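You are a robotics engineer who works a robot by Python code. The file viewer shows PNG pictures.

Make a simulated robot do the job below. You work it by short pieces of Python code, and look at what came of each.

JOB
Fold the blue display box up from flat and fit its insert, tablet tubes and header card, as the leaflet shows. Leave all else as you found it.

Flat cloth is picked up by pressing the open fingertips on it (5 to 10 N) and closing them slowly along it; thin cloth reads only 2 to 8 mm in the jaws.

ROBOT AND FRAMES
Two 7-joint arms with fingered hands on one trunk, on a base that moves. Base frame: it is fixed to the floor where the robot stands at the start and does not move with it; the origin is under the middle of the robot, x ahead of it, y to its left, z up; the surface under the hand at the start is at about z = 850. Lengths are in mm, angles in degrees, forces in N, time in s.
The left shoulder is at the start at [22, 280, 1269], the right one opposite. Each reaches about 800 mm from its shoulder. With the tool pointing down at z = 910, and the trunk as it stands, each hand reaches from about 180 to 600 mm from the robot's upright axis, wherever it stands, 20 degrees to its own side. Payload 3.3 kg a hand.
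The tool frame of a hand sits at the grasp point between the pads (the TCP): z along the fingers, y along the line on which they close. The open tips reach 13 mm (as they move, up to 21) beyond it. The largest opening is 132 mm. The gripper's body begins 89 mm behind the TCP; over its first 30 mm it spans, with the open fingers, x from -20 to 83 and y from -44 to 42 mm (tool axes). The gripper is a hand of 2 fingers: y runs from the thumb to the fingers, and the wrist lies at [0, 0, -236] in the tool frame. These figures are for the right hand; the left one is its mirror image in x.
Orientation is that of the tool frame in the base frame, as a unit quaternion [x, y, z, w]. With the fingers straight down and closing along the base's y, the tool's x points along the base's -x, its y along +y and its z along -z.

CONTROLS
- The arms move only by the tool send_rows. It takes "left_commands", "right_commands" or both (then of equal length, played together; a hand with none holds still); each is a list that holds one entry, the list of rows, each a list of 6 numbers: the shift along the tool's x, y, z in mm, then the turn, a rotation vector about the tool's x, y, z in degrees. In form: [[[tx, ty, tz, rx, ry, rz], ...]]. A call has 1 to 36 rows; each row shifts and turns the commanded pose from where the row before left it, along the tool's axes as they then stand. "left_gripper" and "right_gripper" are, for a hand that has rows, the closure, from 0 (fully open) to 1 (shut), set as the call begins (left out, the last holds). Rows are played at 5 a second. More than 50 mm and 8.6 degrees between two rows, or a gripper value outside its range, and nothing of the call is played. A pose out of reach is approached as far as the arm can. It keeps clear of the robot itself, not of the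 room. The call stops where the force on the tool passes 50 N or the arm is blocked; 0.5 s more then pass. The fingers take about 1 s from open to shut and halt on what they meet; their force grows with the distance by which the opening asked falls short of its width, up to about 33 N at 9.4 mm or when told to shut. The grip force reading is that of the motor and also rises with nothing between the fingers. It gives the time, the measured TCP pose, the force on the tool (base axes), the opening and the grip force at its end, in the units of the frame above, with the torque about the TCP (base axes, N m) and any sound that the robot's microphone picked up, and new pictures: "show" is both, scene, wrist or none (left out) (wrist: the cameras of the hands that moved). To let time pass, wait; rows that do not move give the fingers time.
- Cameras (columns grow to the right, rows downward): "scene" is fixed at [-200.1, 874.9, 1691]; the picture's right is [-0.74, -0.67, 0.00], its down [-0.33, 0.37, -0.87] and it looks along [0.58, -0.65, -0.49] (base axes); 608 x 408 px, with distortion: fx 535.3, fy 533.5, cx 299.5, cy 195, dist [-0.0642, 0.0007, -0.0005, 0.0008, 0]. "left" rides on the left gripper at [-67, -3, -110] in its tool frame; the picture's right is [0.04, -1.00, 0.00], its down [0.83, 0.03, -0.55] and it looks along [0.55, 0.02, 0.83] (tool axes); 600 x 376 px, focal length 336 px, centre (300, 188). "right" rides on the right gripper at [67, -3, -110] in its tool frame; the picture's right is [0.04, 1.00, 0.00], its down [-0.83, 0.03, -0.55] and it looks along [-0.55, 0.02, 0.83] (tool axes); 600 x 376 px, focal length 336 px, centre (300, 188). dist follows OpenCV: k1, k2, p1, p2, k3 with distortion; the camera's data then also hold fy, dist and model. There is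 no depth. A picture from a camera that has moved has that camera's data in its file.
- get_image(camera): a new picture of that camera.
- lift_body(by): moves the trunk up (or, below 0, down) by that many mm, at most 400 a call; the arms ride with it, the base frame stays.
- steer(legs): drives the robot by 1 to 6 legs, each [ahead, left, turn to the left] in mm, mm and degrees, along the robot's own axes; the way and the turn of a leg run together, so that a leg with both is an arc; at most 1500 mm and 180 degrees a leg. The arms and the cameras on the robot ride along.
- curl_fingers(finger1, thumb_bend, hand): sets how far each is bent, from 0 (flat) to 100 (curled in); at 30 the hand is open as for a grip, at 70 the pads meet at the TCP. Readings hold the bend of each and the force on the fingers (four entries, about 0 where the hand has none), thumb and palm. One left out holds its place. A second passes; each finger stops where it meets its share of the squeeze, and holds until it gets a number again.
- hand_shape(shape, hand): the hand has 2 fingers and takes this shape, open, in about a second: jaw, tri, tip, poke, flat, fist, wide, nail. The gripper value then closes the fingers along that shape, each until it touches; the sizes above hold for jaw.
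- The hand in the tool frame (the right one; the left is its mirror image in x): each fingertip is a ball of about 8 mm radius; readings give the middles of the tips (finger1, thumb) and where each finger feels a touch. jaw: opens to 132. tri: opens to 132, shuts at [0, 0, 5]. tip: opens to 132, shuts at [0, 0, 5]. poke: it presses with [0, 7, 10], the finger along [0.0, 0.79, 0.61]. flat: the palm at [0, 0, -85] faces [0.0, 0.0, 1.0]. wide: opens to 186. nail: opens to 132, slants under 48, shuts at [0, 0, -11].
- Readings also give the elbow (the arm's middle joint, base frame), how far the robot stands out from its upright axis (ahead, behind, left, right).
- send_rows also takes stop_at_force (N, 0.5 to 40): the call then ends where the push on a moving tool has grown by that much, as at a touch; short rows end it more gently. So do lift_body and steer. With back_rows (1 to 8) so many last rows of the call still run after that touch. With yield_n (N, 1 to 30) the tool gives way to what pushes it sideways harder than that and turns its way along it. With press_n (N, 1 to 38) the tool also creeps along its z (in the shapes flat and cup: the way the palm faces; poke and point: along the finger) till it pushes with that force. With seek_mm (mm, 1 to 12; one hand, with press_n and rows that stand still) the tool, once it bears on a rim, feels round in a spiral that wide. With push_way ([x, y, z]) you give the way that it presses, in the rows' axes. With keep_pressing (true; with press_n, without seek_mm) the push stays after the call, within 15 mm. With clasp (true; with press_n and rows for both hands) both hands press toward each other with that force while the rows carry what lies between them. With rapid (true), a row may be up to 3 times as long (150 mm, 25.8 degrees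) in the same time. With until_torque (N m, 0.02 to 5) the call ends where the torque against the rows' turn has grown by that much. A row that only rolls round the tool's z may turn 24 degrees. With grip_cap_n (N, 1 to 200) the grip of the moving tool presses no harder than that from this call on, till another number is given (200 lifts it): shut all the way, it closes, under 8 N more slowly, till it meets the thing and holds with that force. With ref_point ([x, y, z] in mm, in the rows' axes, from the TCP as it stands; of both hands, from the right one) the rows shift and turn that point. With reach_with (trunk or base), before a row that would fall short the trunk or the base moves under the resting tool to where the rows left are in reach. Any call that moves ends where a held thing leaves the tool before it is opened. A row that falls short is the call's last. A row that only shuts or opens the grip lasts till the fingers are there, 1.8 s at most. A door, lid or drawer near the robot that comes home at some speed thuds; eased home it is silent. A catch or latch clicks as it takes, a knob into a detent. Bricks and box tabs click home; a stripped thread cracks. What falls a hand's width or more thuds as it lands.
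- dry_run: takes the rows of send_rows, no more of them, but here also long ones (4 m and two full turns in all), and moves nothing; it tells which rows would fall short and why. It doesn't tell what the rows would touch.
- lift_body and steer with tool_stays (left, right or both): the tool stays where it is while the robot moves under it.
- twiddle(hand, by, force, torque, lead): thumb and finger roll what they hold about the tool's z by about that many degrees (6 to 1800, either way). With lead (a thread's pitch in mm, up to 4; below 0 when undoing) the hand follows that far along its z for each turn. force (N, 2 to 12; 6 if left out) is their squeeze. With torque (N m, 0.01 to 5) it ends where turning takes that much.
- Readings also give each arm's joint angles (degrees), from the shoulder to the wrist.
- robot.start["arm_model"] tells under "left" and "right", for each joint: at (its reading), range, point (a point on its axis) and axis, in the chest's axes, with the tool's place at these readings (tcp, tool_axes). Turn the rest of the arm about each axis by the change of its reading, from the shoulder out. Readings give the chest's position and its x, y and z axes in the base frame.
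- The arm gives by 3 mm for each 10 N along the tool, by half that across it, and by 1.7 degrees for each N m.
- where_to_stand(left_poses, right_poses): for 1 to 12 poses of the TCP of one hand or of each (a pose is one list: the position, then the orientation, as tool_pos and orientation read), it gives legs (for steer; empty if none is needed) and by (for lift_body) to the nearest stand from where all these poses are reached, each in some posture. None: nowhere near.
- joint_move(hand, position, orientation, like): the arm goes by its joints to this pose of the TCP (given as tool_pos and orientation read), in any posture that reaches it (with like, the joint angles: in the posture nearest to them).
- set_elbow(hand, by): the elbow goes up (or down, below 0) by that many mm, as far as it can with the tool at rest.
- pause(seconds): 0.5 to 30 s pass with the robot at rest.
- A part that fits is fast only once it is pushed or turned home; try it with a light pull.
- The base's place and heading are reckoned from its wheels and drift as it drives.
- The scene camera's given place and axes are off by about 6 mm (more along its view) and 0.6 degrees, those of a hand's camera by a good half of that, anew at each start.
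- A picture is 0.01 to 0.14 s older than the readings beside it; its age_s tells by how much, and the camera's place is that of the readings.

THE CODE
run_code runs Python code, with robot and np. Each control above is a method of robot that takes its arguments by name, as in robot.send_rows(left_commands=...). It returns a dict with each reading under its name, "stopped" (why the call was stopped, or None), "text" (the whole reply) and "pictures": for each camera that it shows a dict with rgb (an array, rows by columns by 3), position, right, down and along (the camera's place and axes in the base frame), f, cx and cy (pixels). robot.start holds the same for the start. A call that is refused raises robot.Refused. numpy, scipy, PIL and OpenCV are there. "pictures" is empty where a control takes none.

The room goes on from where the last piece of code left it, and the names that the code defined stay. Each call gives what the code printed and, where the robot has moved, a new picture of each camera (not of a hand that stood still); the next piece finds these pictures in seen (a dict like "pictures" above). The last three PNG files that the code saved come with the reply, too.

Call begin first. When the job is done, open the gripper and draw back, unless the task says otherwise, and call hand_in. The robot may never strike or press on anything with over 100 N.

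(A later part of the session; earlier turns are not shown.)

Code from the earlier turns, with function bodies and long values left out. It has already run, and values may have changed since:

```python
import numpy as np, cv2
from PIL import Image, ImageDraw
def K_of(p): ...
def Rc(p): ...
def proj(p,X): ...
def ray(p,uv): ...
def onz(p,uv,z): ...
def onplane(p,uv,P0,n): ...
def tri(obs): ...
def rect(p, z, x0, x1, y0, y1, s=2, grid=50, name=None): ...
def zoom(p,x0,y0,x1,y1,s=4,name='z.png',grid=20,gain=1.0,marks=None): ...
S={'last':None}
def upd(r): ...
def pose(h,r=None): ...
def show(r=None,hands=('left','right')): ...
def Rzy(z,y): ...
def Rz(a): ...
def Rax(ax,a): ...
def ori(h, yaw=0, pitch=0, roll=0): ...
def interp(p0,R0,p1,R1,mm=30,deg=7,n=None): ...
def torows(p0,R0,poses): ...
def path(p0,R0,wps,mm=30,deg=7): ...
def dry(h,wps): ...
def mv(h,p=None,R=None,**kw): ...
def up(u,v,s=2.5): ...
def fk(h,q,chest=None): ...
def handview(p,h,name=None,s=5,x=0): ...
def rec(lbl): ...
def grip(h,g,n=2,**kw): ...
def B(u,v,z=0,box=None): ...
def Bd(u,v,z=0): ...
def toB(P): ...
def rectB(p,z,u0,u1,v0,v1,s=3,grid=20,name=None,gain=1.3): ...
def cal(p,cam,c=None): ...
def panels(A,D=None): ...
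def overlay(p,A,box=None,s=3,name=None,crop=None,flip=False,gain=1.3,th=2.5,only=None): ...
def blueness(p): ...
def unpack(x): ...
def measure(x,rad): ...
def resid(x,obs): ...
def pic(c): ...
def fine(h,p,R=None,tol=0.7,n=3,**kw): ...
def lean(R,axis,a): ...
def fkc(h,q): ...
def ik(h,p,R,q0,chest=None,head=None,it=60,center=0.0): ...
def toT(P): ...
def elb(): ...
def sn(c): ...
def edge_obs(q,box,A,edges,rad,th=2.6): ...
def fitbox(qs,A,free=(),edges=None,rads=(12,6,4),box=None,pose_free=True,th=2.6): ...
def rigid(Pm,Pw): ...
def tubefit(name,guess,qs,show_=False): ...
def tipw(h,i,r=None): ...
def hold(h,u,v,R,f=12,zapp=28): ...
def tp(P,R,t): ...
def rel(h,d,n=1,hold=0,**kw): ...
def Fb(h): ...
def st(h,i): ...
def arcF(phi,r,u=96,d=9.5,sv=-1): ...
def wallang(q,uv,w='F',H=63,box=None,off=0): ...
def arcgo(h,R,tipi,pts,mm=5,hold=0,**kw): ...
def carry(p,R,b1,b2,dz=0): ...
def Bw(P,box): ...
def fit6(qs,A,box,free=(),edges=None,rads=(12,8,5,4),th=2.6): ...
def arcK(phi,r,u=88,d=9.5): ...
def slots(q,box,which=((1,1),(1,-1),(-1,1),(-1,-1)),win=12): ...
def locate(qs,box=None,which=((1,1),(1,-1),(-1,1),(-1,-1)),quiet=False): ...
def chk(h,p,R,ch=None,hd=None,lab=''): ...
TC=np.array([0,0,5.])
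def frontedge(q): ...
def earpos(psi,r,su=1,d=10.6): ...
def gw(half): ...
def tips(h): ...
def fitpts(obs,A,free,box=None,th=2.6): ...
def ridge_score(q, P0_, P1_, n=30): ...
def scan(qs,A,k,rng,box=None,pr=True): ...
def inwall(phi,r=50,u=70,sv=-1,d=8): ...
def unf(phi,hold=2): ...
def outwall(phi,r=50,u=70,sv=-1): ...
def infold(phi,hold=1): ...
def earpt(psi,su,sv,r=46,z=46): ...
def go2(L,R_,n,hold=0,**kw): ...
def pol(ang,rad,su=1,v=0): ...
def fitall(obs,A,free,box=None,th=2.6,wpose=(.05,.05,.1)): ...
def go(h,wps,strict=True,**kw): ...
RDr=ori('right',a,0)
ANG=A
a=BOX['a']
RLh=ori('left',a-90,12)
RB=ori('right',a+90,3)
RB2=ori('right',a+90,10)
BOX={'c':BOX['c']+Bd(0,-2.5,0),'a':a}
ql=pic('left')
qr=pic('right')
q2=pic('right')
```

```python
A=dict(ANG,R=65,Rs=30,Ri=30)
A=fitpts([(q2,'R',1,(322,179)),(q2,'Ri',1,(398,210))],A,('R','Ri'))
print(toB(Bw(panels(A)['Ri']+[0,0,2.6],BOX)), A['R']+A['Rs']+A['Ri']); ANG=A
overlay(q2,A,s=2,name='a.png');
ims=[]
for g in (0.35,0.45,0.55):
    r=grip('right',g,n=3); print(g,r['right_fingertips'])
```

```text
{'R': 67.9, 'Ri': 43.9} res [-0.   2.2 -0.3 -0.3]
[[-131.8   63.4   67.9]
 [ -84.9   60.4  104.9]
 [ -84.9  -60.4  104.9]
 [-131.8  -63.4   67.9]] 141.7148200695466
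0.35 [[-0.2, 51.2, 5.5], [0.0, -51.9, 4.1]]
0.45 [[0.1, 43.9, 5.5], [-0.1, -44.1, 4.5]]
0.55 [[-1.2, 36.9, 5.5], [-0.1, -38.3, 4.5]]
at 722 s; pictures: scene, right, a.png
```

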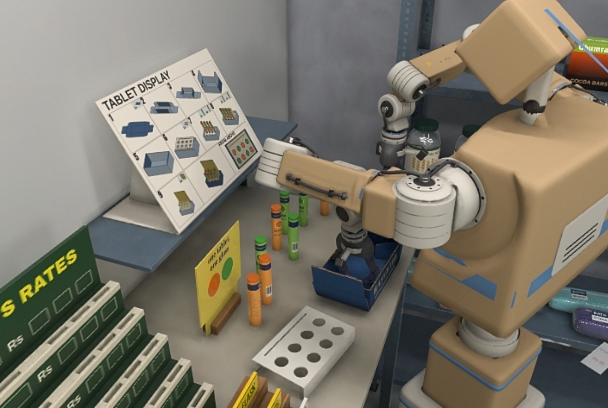

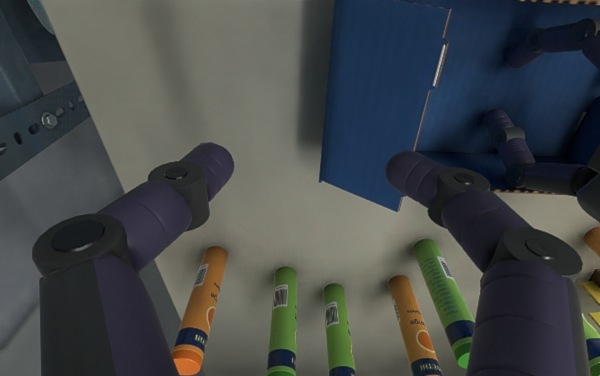

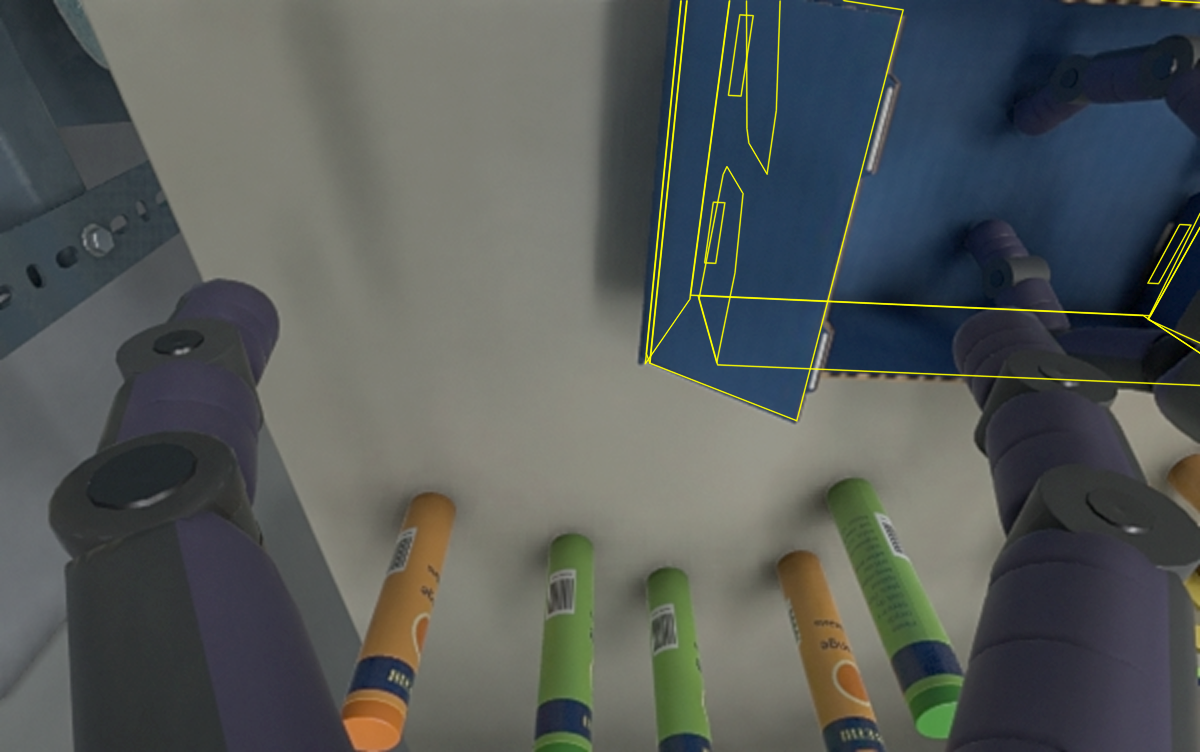

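```python
r=grip('right',0.58,n=3); print(r['right_fingertips'])
Yt=np.array(r['right_fingertips'][0]); Yt[0]=0
def Rt(al): return lean(ori('right',a,0),Bd(0,1,0),al)
print(toB(BOX['c']+Rt(15).apply([0,0,100])))
r=go('right',[tp(B(-112,0,135),Rt(15),Yt)],mm=15,quiet=True); elb()
for P,al in [((-103,106),15),((-80,98),15),((-64,90),15),((-56,80),15),((-55,66),15),((-56,54),11),((-57,43),6)]:
    r=go('right',[tp(B(P[0],0,P[1]),Rt(al),Yt)],mm=3,deg=2,quiet=True,stop_at_force=7); tips('right')
    if r['stopped']: break
ql=pic('left'); qr=pic('right')
Image.fromarray(np.vstack([zoom(qr,0,0,600,376,2,None,gain=1.8),zoom(ql,0,0,600,376,2,None,gain=1.8)])).save('a.png')
```

```text
[[-0.5, 34.0, 4.6], [0.1, -35.7, 5.2]]
[ 25.9   0.  -96.6]
  elbows T: L [ 463.6   75.7 1262. ] R [ 152.  -469.2 1333.7] base [49.6, -30.6, -7.7] chest [57.4, -31.1, 1282.1]
  tips [-101.8    1.2  105.5] [-169.     0.1   87. ] F [-1.2  0.6 -0.2] ff 0.1 0.0 
  tips [-80.9   0.4  98.4] [-148.    -0.    79.7] F [-0.1  0.5  1. ] ff 0.4 0.0 
  tips [-61.4  -1.3  90.4] [-130.9   -1.8   71. ] F [-1.3  0.5  0.9] ff 0.3 0.0 
  tips [-53.2   1.2  81.4] [-122.6    0.4   62.1] F [-0.   0.5 -0.1] ff 0.7 0.1 
  tips [-54.3   0.5  66.7] [-123.9    0.    47.6] F [-1.   1.1  1.1] ff 1.4 0.0 
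  tips [-52.    0.8  54.8] [-122.6    0.1   40.1] F [-0.5 -0.5  2.4] ff 1.7 0.0 
  tips [-55.6   1.6  42.2] [-127.3    1.    34.1] F [1.1 0.5 1.4] ff 1.2 0.1
at 736 s; pictures: scene, right, a.png
```

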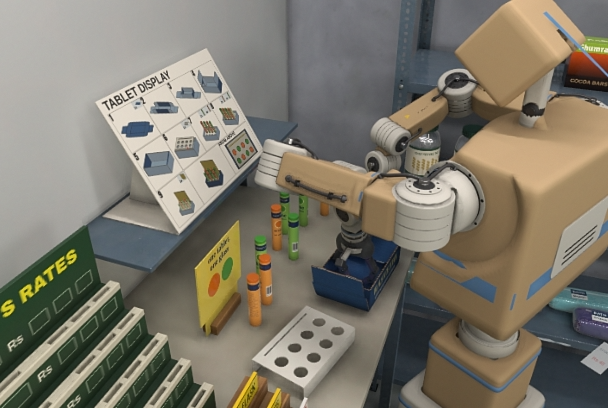

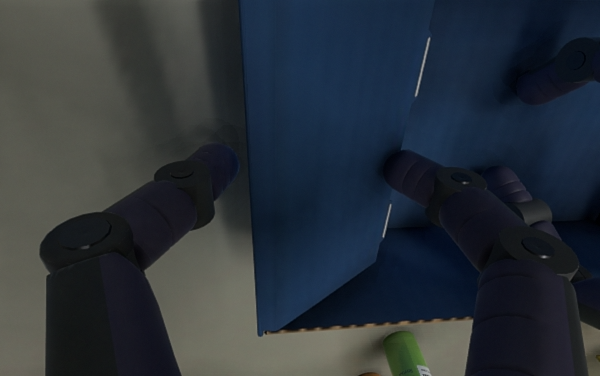

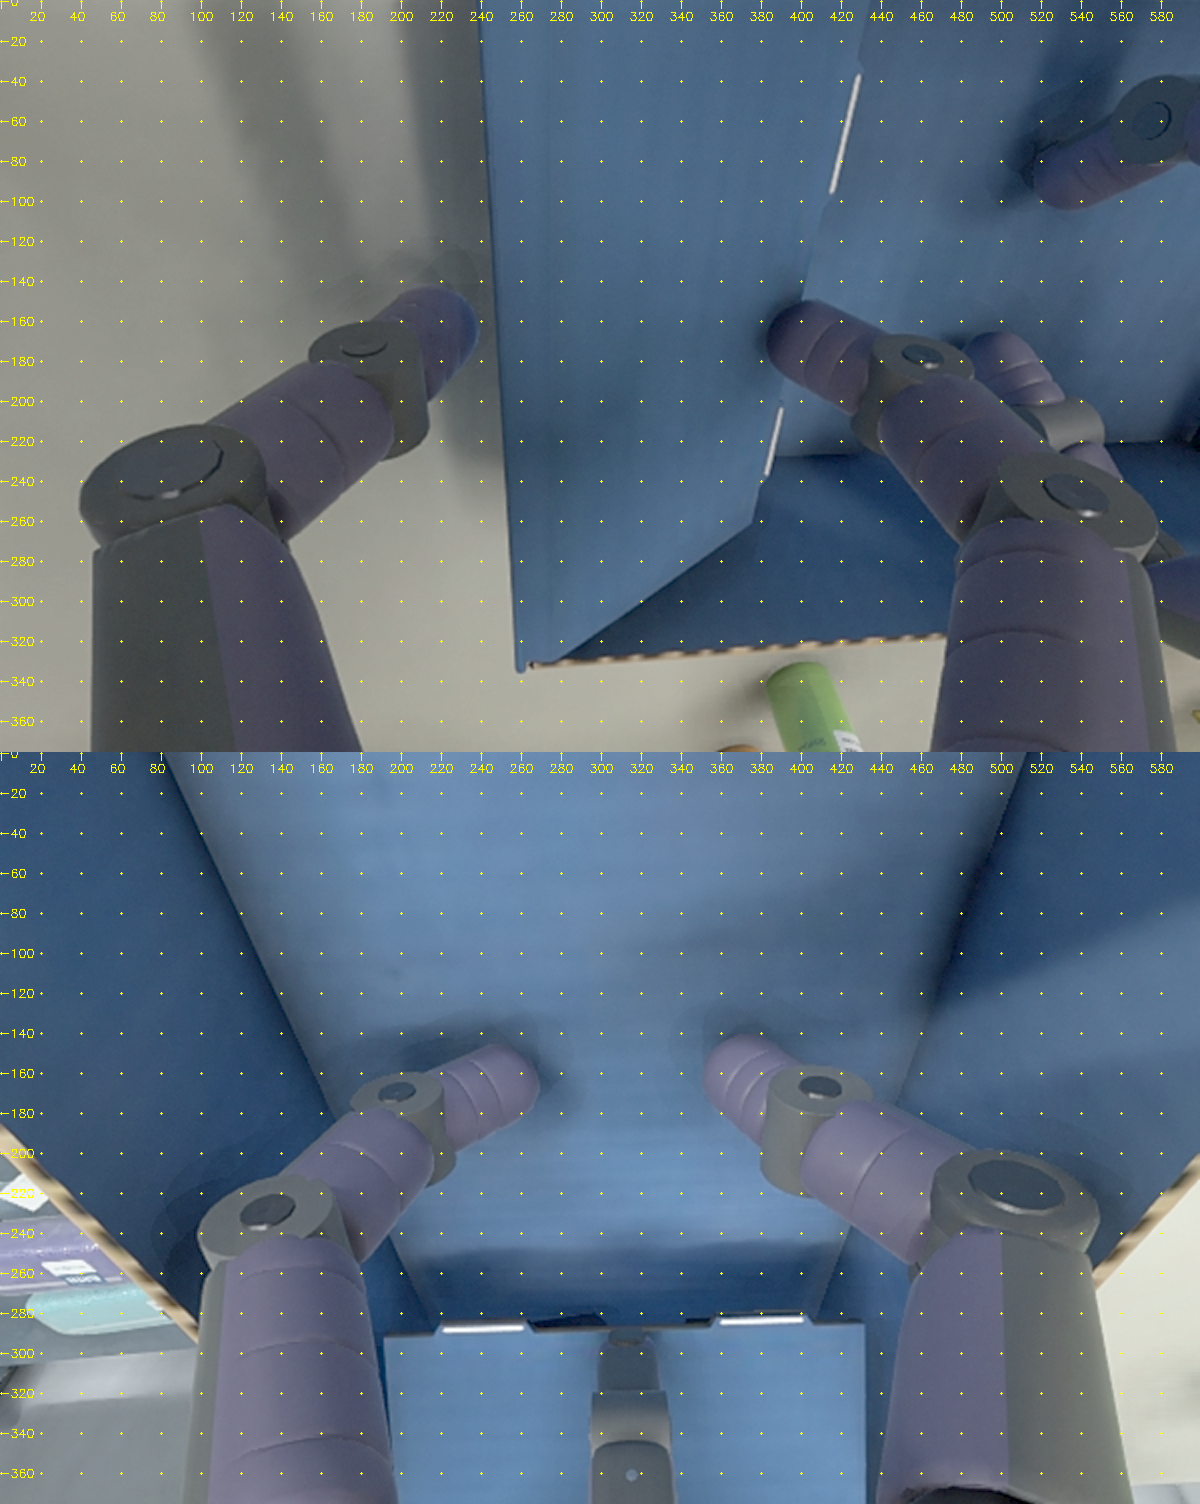

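```python
def snd(r): 
    for l in r['text'].split('\n'):
        if any(w in l for w in ('sound','click','heard','thud','crack')): print('   >>',l)
for g,P,al in [(0.72,(-95,42),3),(0.84,(-101,32),0)]:
    r=go('right',[(B(P[0],0,P[1]),Rt(al))],mm=2,deg=1,quiet=True,grip=g,grip_cap_n=8,hold=2); tips('right'); snd(r); print(r['right_grip_width'])
ql=pic('left'); qr=pic('right')
Image.fromarray(np.vstack([zoom(qr,0,0,600,376,2,None,gain=1.8),zoom(ql,0,0,600,376,2,None,gain=1.8)])).save('a.png')
```

```text
tips [-71.6  -0.5  40. ] [-118.     0.    37.5] F [-3.6 -0.1  0.6] ff 1.9 6.0 
36.3
  tips [-85.8   1.1  29.4] [-120.6    1.    29.3] F [-4.5 -1.7  4.6] ff 3.6 7.5 
27.0
at 740 s; pictures: scene, right, a.png
```

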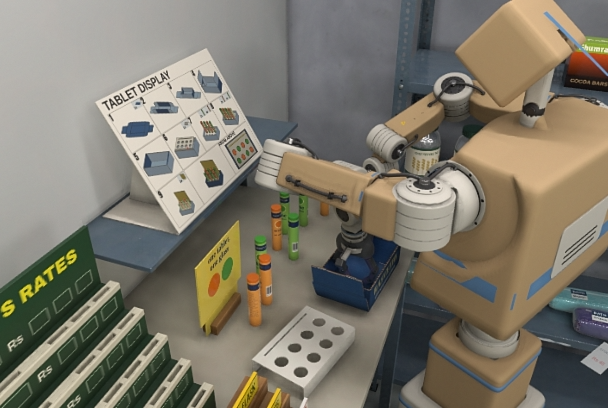

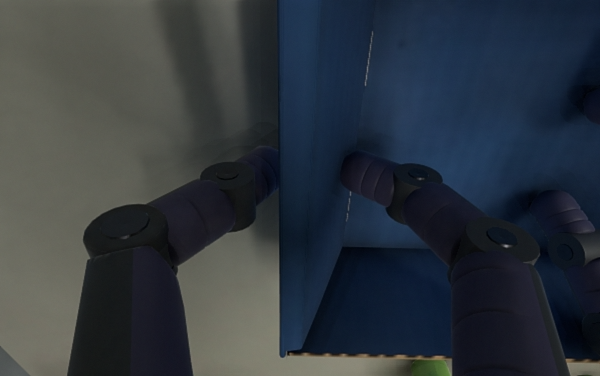

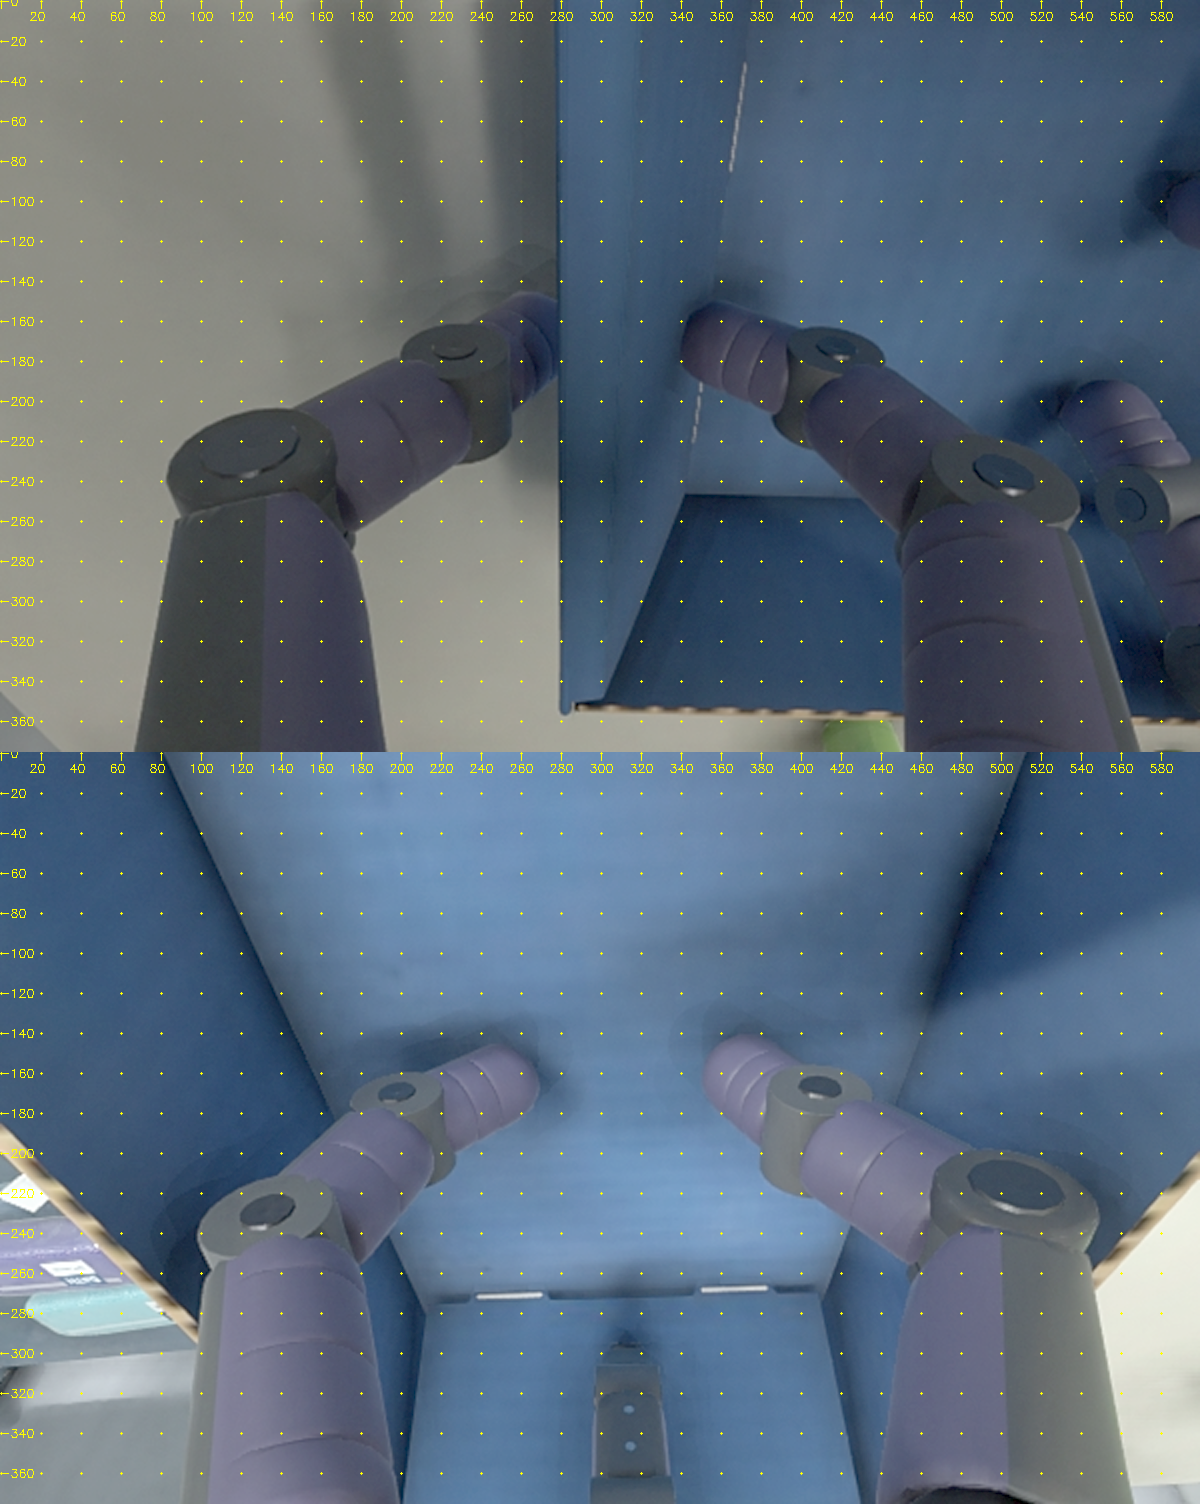

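```python
r=go('right',[(B(-106.5,0,26),Rt(0))],mm=1.5,deg=1,quiet=True,grip=1,grip_cap_n=14,hold=4); tips('right'); snd(r); print(r['right_grip_width'],r['right_finger_force'])
print(r['text'][-400:])
ql=pic('left'); qr=pic('right')
Image.fromarray(np.vstack([zoom(qr,0,0,600,376,2,None,gain=1.8),zoom(ql,150,200,450,376,4,None,gain=1.8)])).save('a.png')
```

```text
tips [-87.2  -0.5  28. ] [-119.9    0.2   27.5] F [-0.8 -0.7 16.7] ff 16.1 14.2 
25.9 14.5
-10.4, -120.1, 74.8, -60.8, 10.3, 65.6]
right_elbow: [328.0, -272.2, 1278.2]
right joints allow a turn about the tool's z of: [120.0, -80.0]
trunk travel left (down, up): [-559.0, 202.0]
robot x, y, heading: [49.6, -30.6, -7.7]
stands out: [412.0, 309.0, 377.0, 340.0]
chest position: [56.7, -29.6, 1278.5]
chest axes: [[0.991, -0.1331, -0.0113], [0.1331, 0.9911, -0.0003], [0.0112, -0.0012, 0.9999]]
at 742 s; pictures: scene, a.png
```

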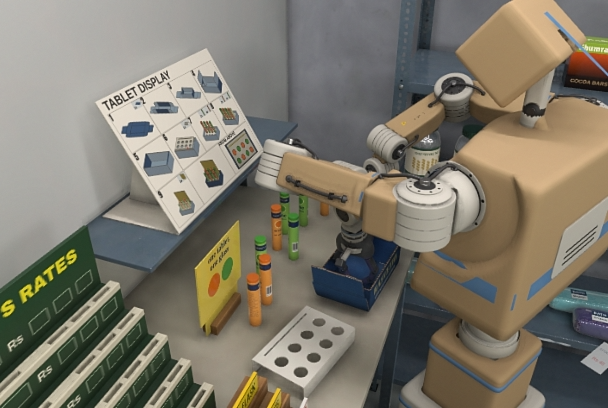

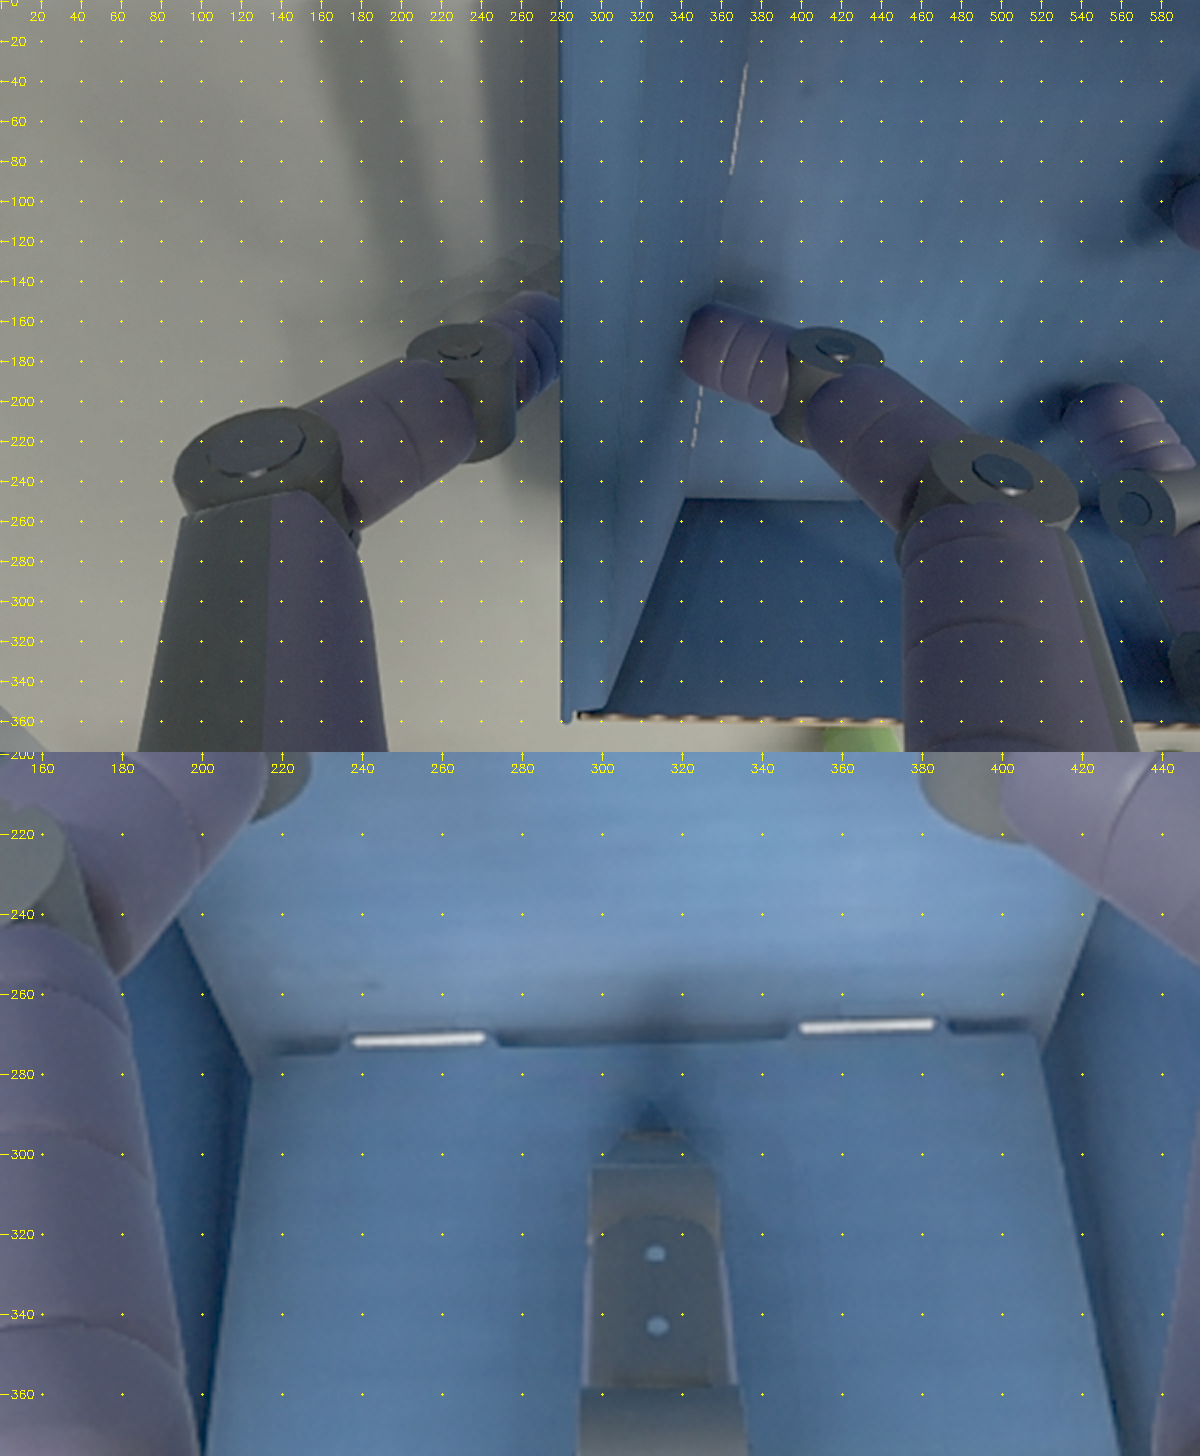

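```python
for k in range(4):
    r=rel('right',[0,0,1.5],1,2); tips('right'); snd(r); print(r['right_grip_width'],r['right_finger_force'])
    if Fb('right')[2]<0.5: break
ql=pic('left'); qr=pic('right')
Image.fromarray(np.vstack([zoom(qr,0,0,600,376,2,None,gain=1.8),zoom(ql,150,200,450,376,4,None,gain=1.8)])).save('a.png')
```

```text
tips [-87.2  -0.5  28.2] [-119.9    0.2   27.7] F [ 0.   0.  13.8] ff 14.8 13.4 
25.8 13.9
  tips [-86.8  -1.4  28.6] [-119.5   -0.8   28.1] F [-1.3  1.   9.9] ff 13.0 12.4 
25.5 13.6
  tips [-86.8  -1.2  28.6] [-119.5   -0.6   28.1] F [-1.4 -1.6  8.9] ff 12.3 12.3 
25.4 13.6
  tips [-84.7  -1.   28.2] [-119.8   -0.7   28.5] F [-1.3 -0.1  5.8] ff 11.9 12.0 
24.9 14.4
at 745 s; pictures: scene, a.png
```

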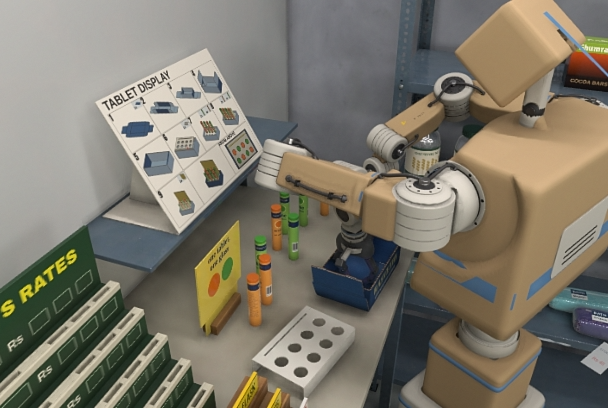

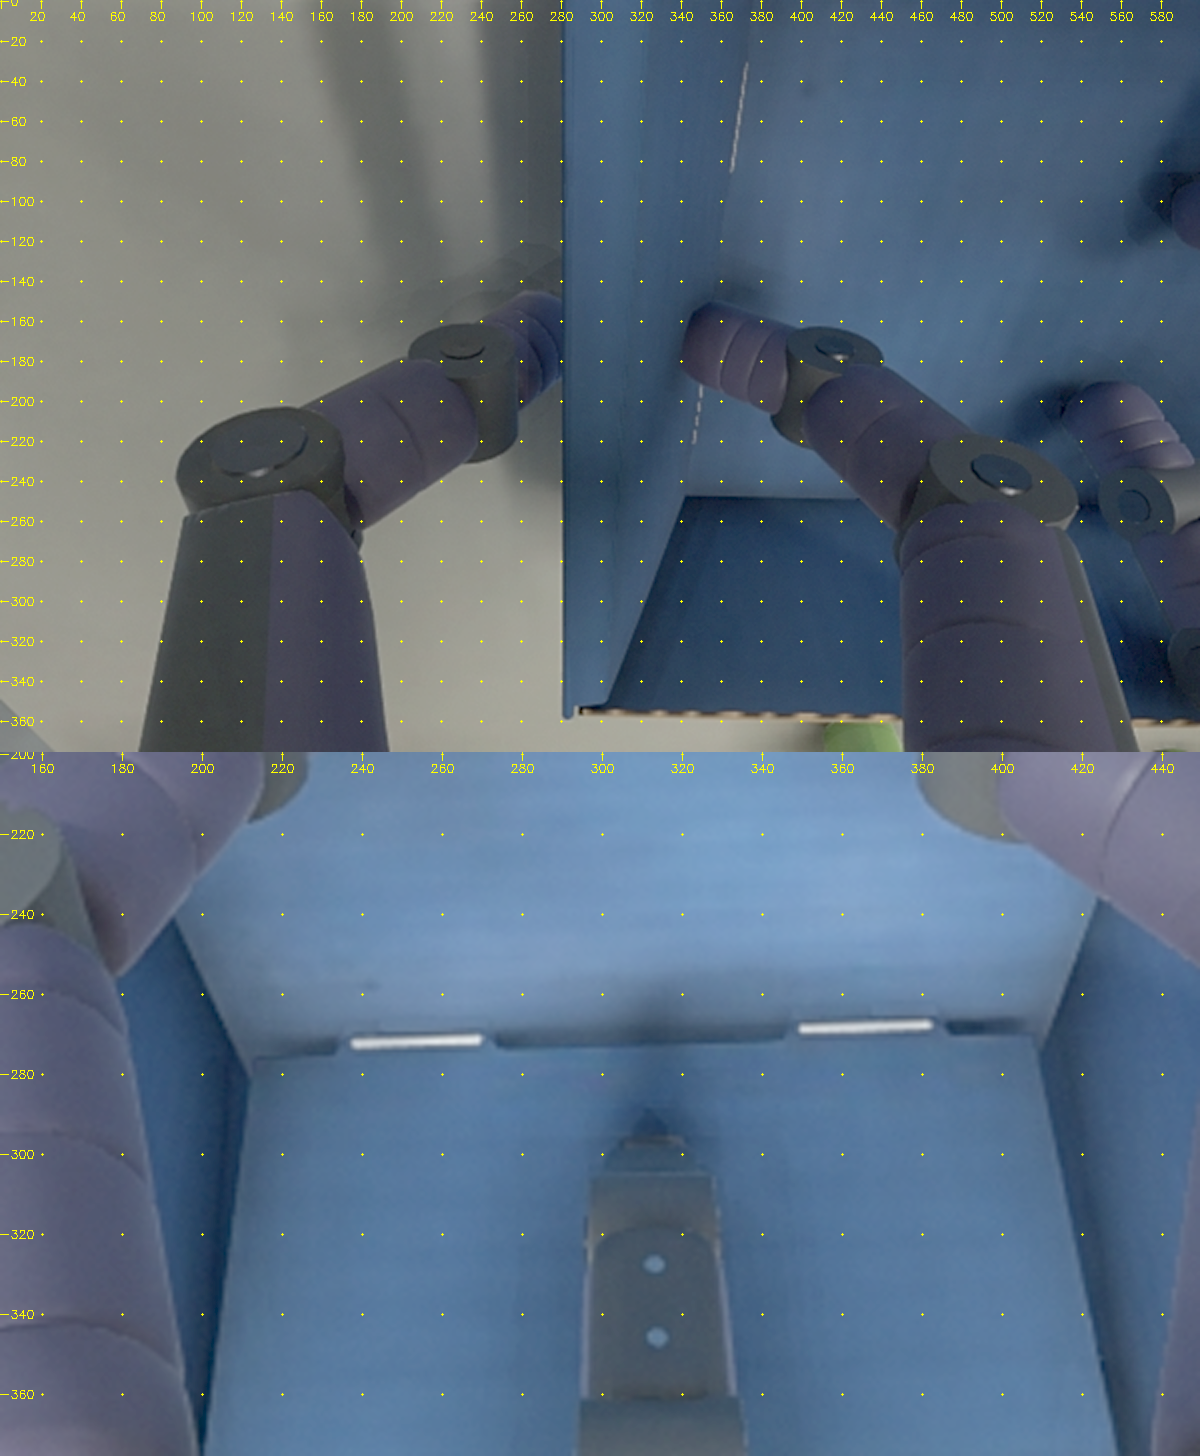

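```python
for k in range(6):
    r=rel('right',[0,0,1.5],1,2); tips('right'); snd(r); print(r['right_grip_width'],r['right_finger_force'])
    if Fb('right')[2]<-2.5 or r['right_grip_width']<16: break
print(Fb('left'))
ql=pic('left'); qr=pic('right')
Image.fromarray(np.vstack([zoom(qr,0,0,600,376,2,None,gain=1.8),zoom(ql,150,200,450,376,4,None,gain=1.8)])).save('a.png')
```

```text
tips [-85.   -0.7  29.5] [-120.1   -0.3   29.8] F [-0.9  2.6  1.6] ff 10.8 11.0 
24.7 13.5
  tips [-87.3   0.6  30.8] [-119.7   -0.4   30.2] F [-2.4  2.8 -0.8] ff 9.8 11.7 
24.3 13.8
  tips [-86.5   0.4  30.7] [-119.4   -1.2   28.8] F [-2.   0.9  1.3] ff 8.5 11.3 
23.4 14.2
  tips [-87.7  -1.   30.5] [-120.4   -2.    29.1] F [-2.2  0.5 -0.3] ff 7.6 10.6 
23.0 14.2
  tips [-87.5  -0.3  32.3] [-120.2   -1.3   30.9] F [-3.3 -0.  -0.1] ff 7.1 10.7 
22.9 14.0
  tips [-88.3  -0.5  34. ] [-119.9   -1.    33.3] F [-3.3  1.3  0.2] ff 7.0 11.1 
21.8 14.2
[ 2.4 -1.6 16.1]
at 750 s; pictures: scene, right, a.png
```

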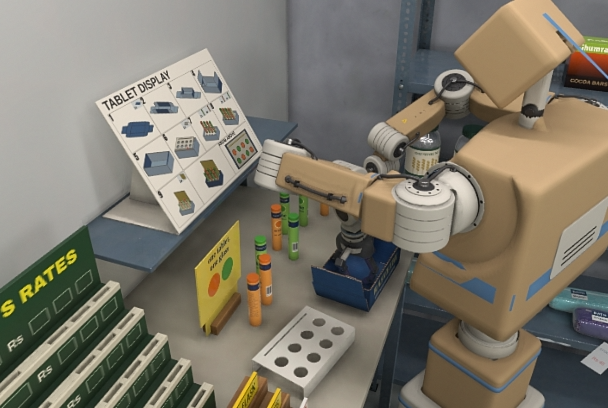

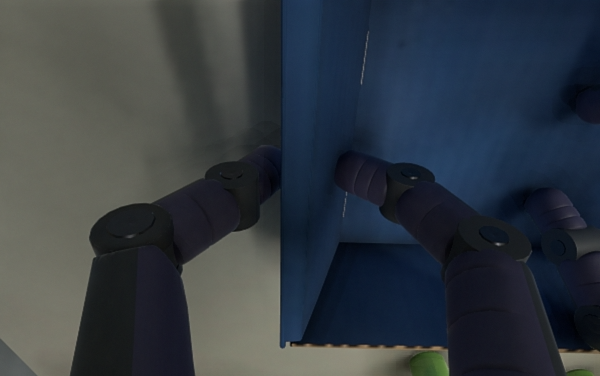

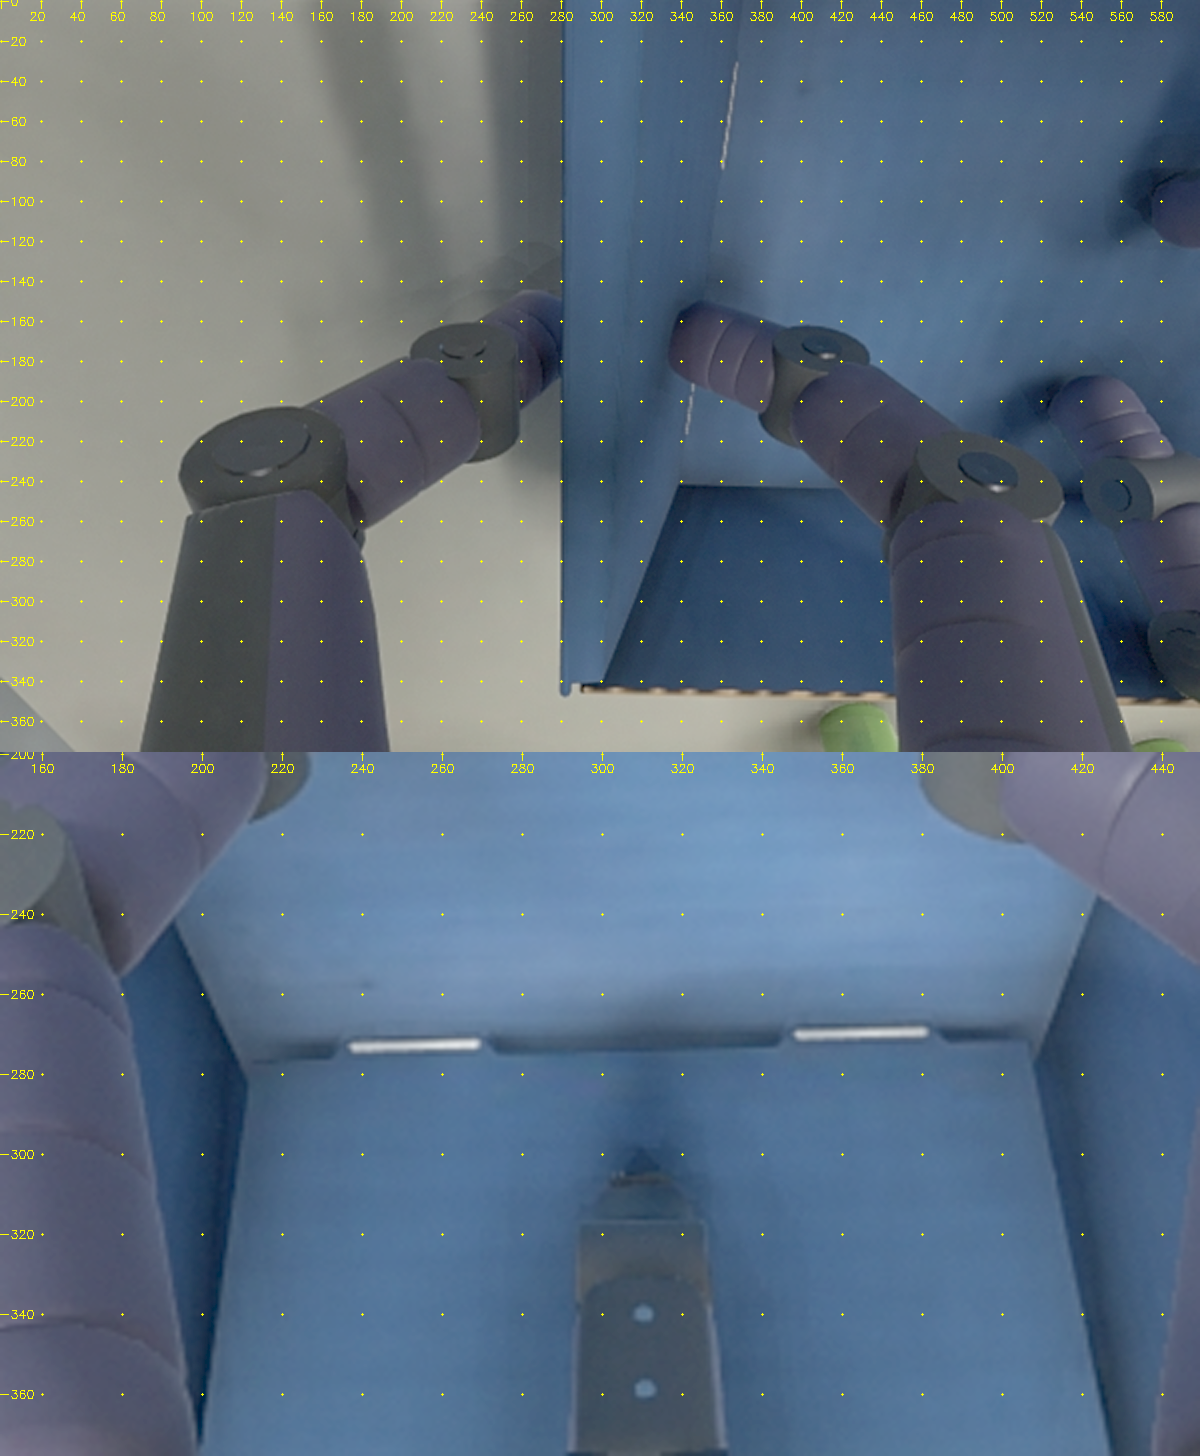

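```python
r=robot.pause(seconds=0.5); upd(r); print(r['text'])
for c in ['scene','left','right']:
    p=robot.get_image(camera=c)
    im=p['pictures'][c]['rgb']
    from PIL import Image
    Image.fromarray(im).resize((im.shape[1]*2,im.shape[0]*2),Image.LANCZOS).save(f'now_{c}.png')
import inspect
```

```text
t: 750.5
left_tool_pos: [390.8, 2.8, 868.1]
left_orientation: [0.783, -0.613, 0.082, 0.067]
left_force: [-3.1, 1.3, 16.1]
left_mean force: [-2.5, 2.34, 16.13]
left_still pressing with: 16
left_wrist_torque: [0.0, 0.19, -0.02]
left_grip_width: 32.0
left_finger_force: 0.1
left_shape: jaw
left_bend: [60.0, 60.0]
left_finger forces: [11.7, 0.0, 0.0, 0.0, 4.3, 0.1]
left_fingertips: [[0.3, 25.5, 6.2], [-0.2, -24.3, 5.3]]
left_touch: [[-5.7, 23.6, 15.8], [-4.8, -27.6, 14.3]]
left_joint angles: [89.9, 12.0, -116.9, 106.4, -52.6, -12.9, 22.3]
left_elbow: [403.8, 241.3, 1256.7]
right_tool_pos: [417.2, -113.0, 887.3]
right_orientation: [-0.121, 0.993, -0.001, -0.001]
right_force: [1.9, -2.9, 0.0]
right_mean force: [1.91, -3.04, -0.2]
right_wrist_torque: [0.05, 0.0, 0.02]
right_grip_width: 21.6
right_finger_force: 14.6
right_shape: jaw
right_bend: [66.0, 64.0]
right_finger forces: [7.6, 0.0, 0.0, 0.1, 11.9, 0.1]
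right_fingertips: [[-0.4, 16.0, 3.3], [0.0, -15.6, 4.0]]
right_touch: [[1.0, 10.0, 5.1], [0.2, -10.3, 4.4]]
right_joint angles: [95.7, -10.3, -120.6, 77.1, -60.2, 11.6, 67.6]
right_elbow: [324.5, -271.9, 1286.1]
trunk travel left (down, up): [-559.0, 202.0]
robot x, y, heading: [49.6, -30.6, -7.7]
stands out: [412.0, 309.0, 378.0, 340.0]
chest position: [57.8, -30.5, 1273.9]
chest axes: [[0.991, -0.1331, -0.0131], [0.1331, 0.9911, -0.0002], [0.013, -0.0016, 0.9999]]
at 751 s; pictures: scene, now_scene.png, now_left.png, now_right.png
```

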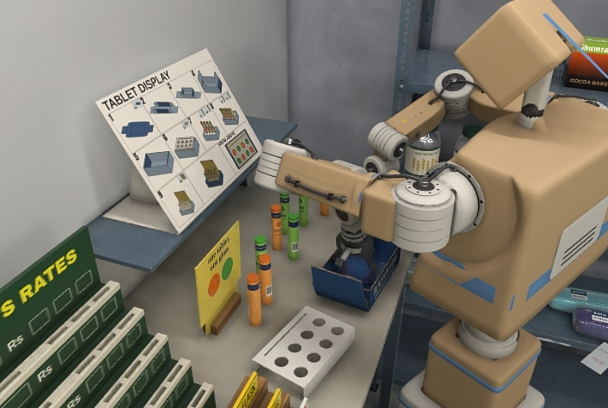

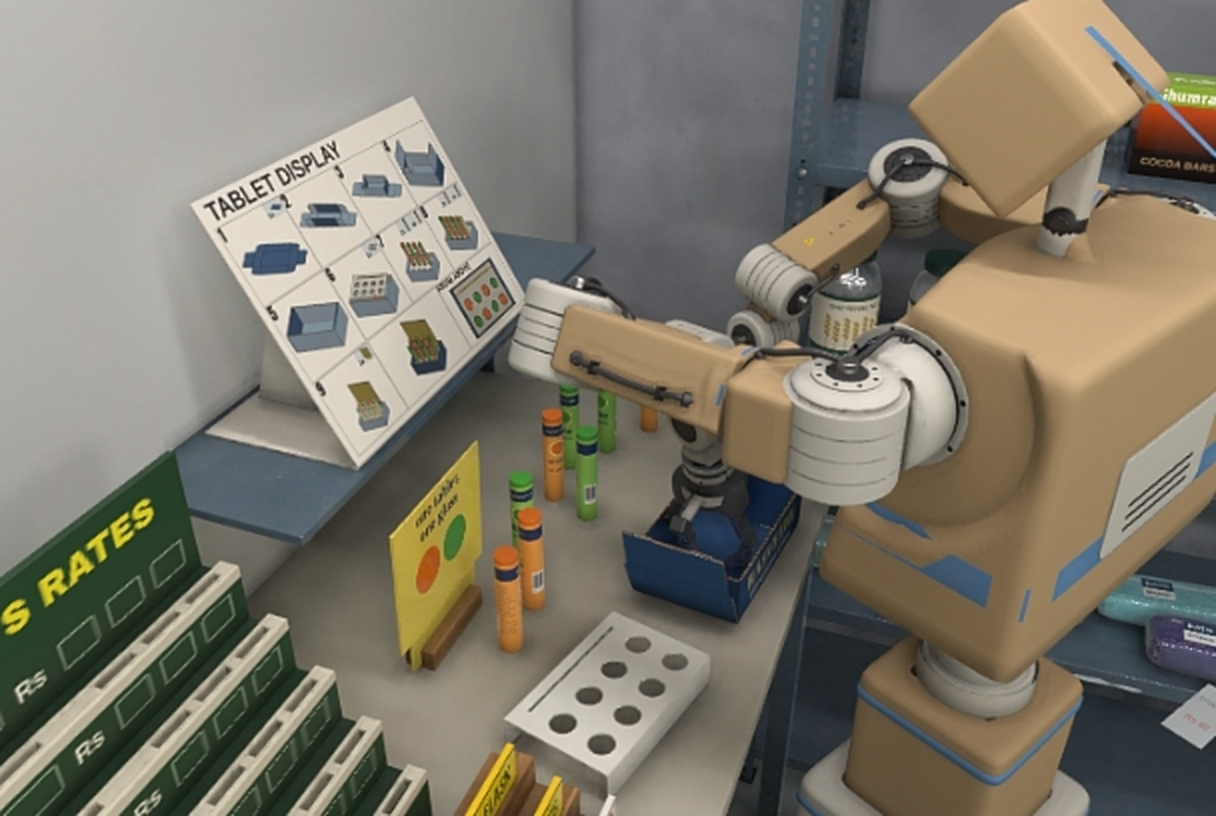

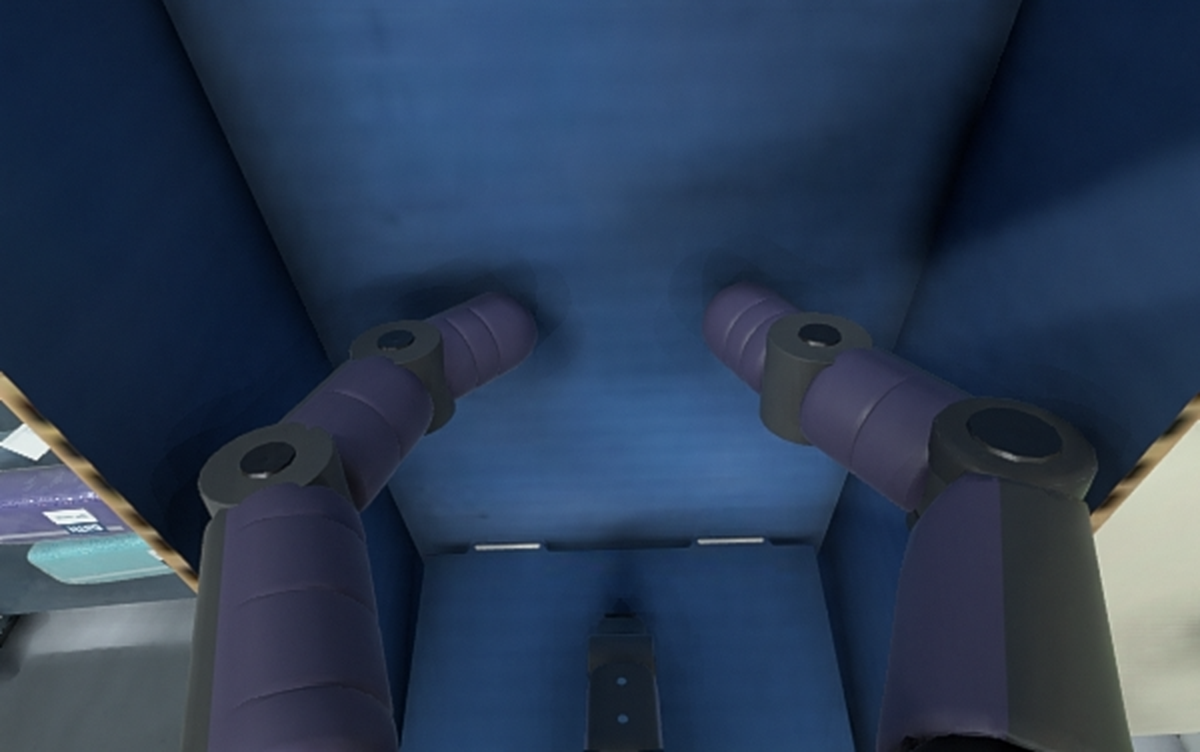

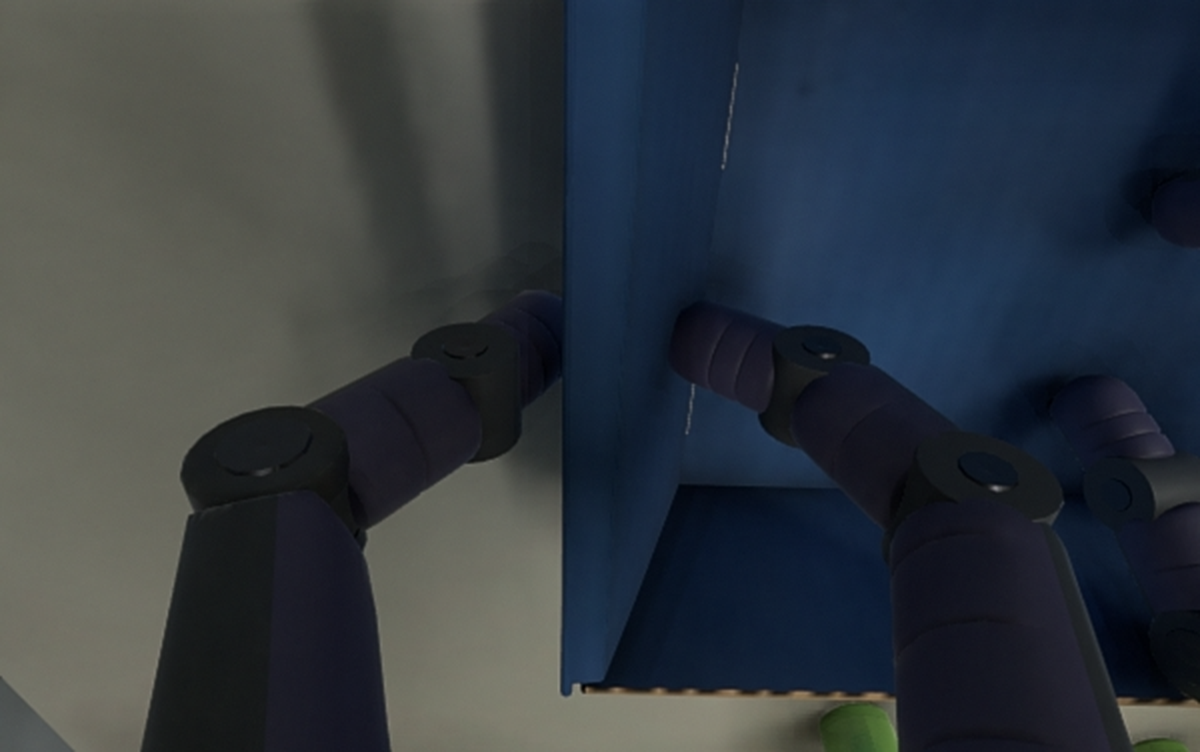

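```python
qL=pic('left'); qR=pic('right')
zoom(qL,200,250,420,310,s=6,name='z1.png',grid=20,gain=1.4)
zoom(qR,320,20,400,260,s=5,name='z2.png',grid=20,gain=1.8)
for px in [(237.5,273.5),(270,273),(349,270.5),(381.5,270),(213,277),(409,272.5)]:
    print('L',px,toB(onz(qL,px,852.6)))
for px in [(368.5,32),(362,84),(346,192),(343.5,217),(340,243)]:
    print('R',px,toB(onz(qR,px,852.6)))
```

```text
L (237.5, 273.5) [-86.2 -45.7   2.6]
L (270, 273) [-86.5 -25.    2.6]
L (349, 270.5) [-85.7  24.9   2.6]
L (381.5, 270) [-86.1  45.2   2.6]
L (213, 277) [-89.8 -62.2   2.6]
L (409, 272.5) [-89.9  63.1   2.6]
R (368.5, 32) [-81.5 -43.    2.6]
R (362, 84) [-81.4 -23.1   2.6]
R (346, 192) [-82.1  31.6   2.6]
R (343.5, 217) [-81.7  47.7   2.6]
R (340, 243) [-81.8  66.4   2.6]
at 751 s; pictures: z1.png, z2.png
```

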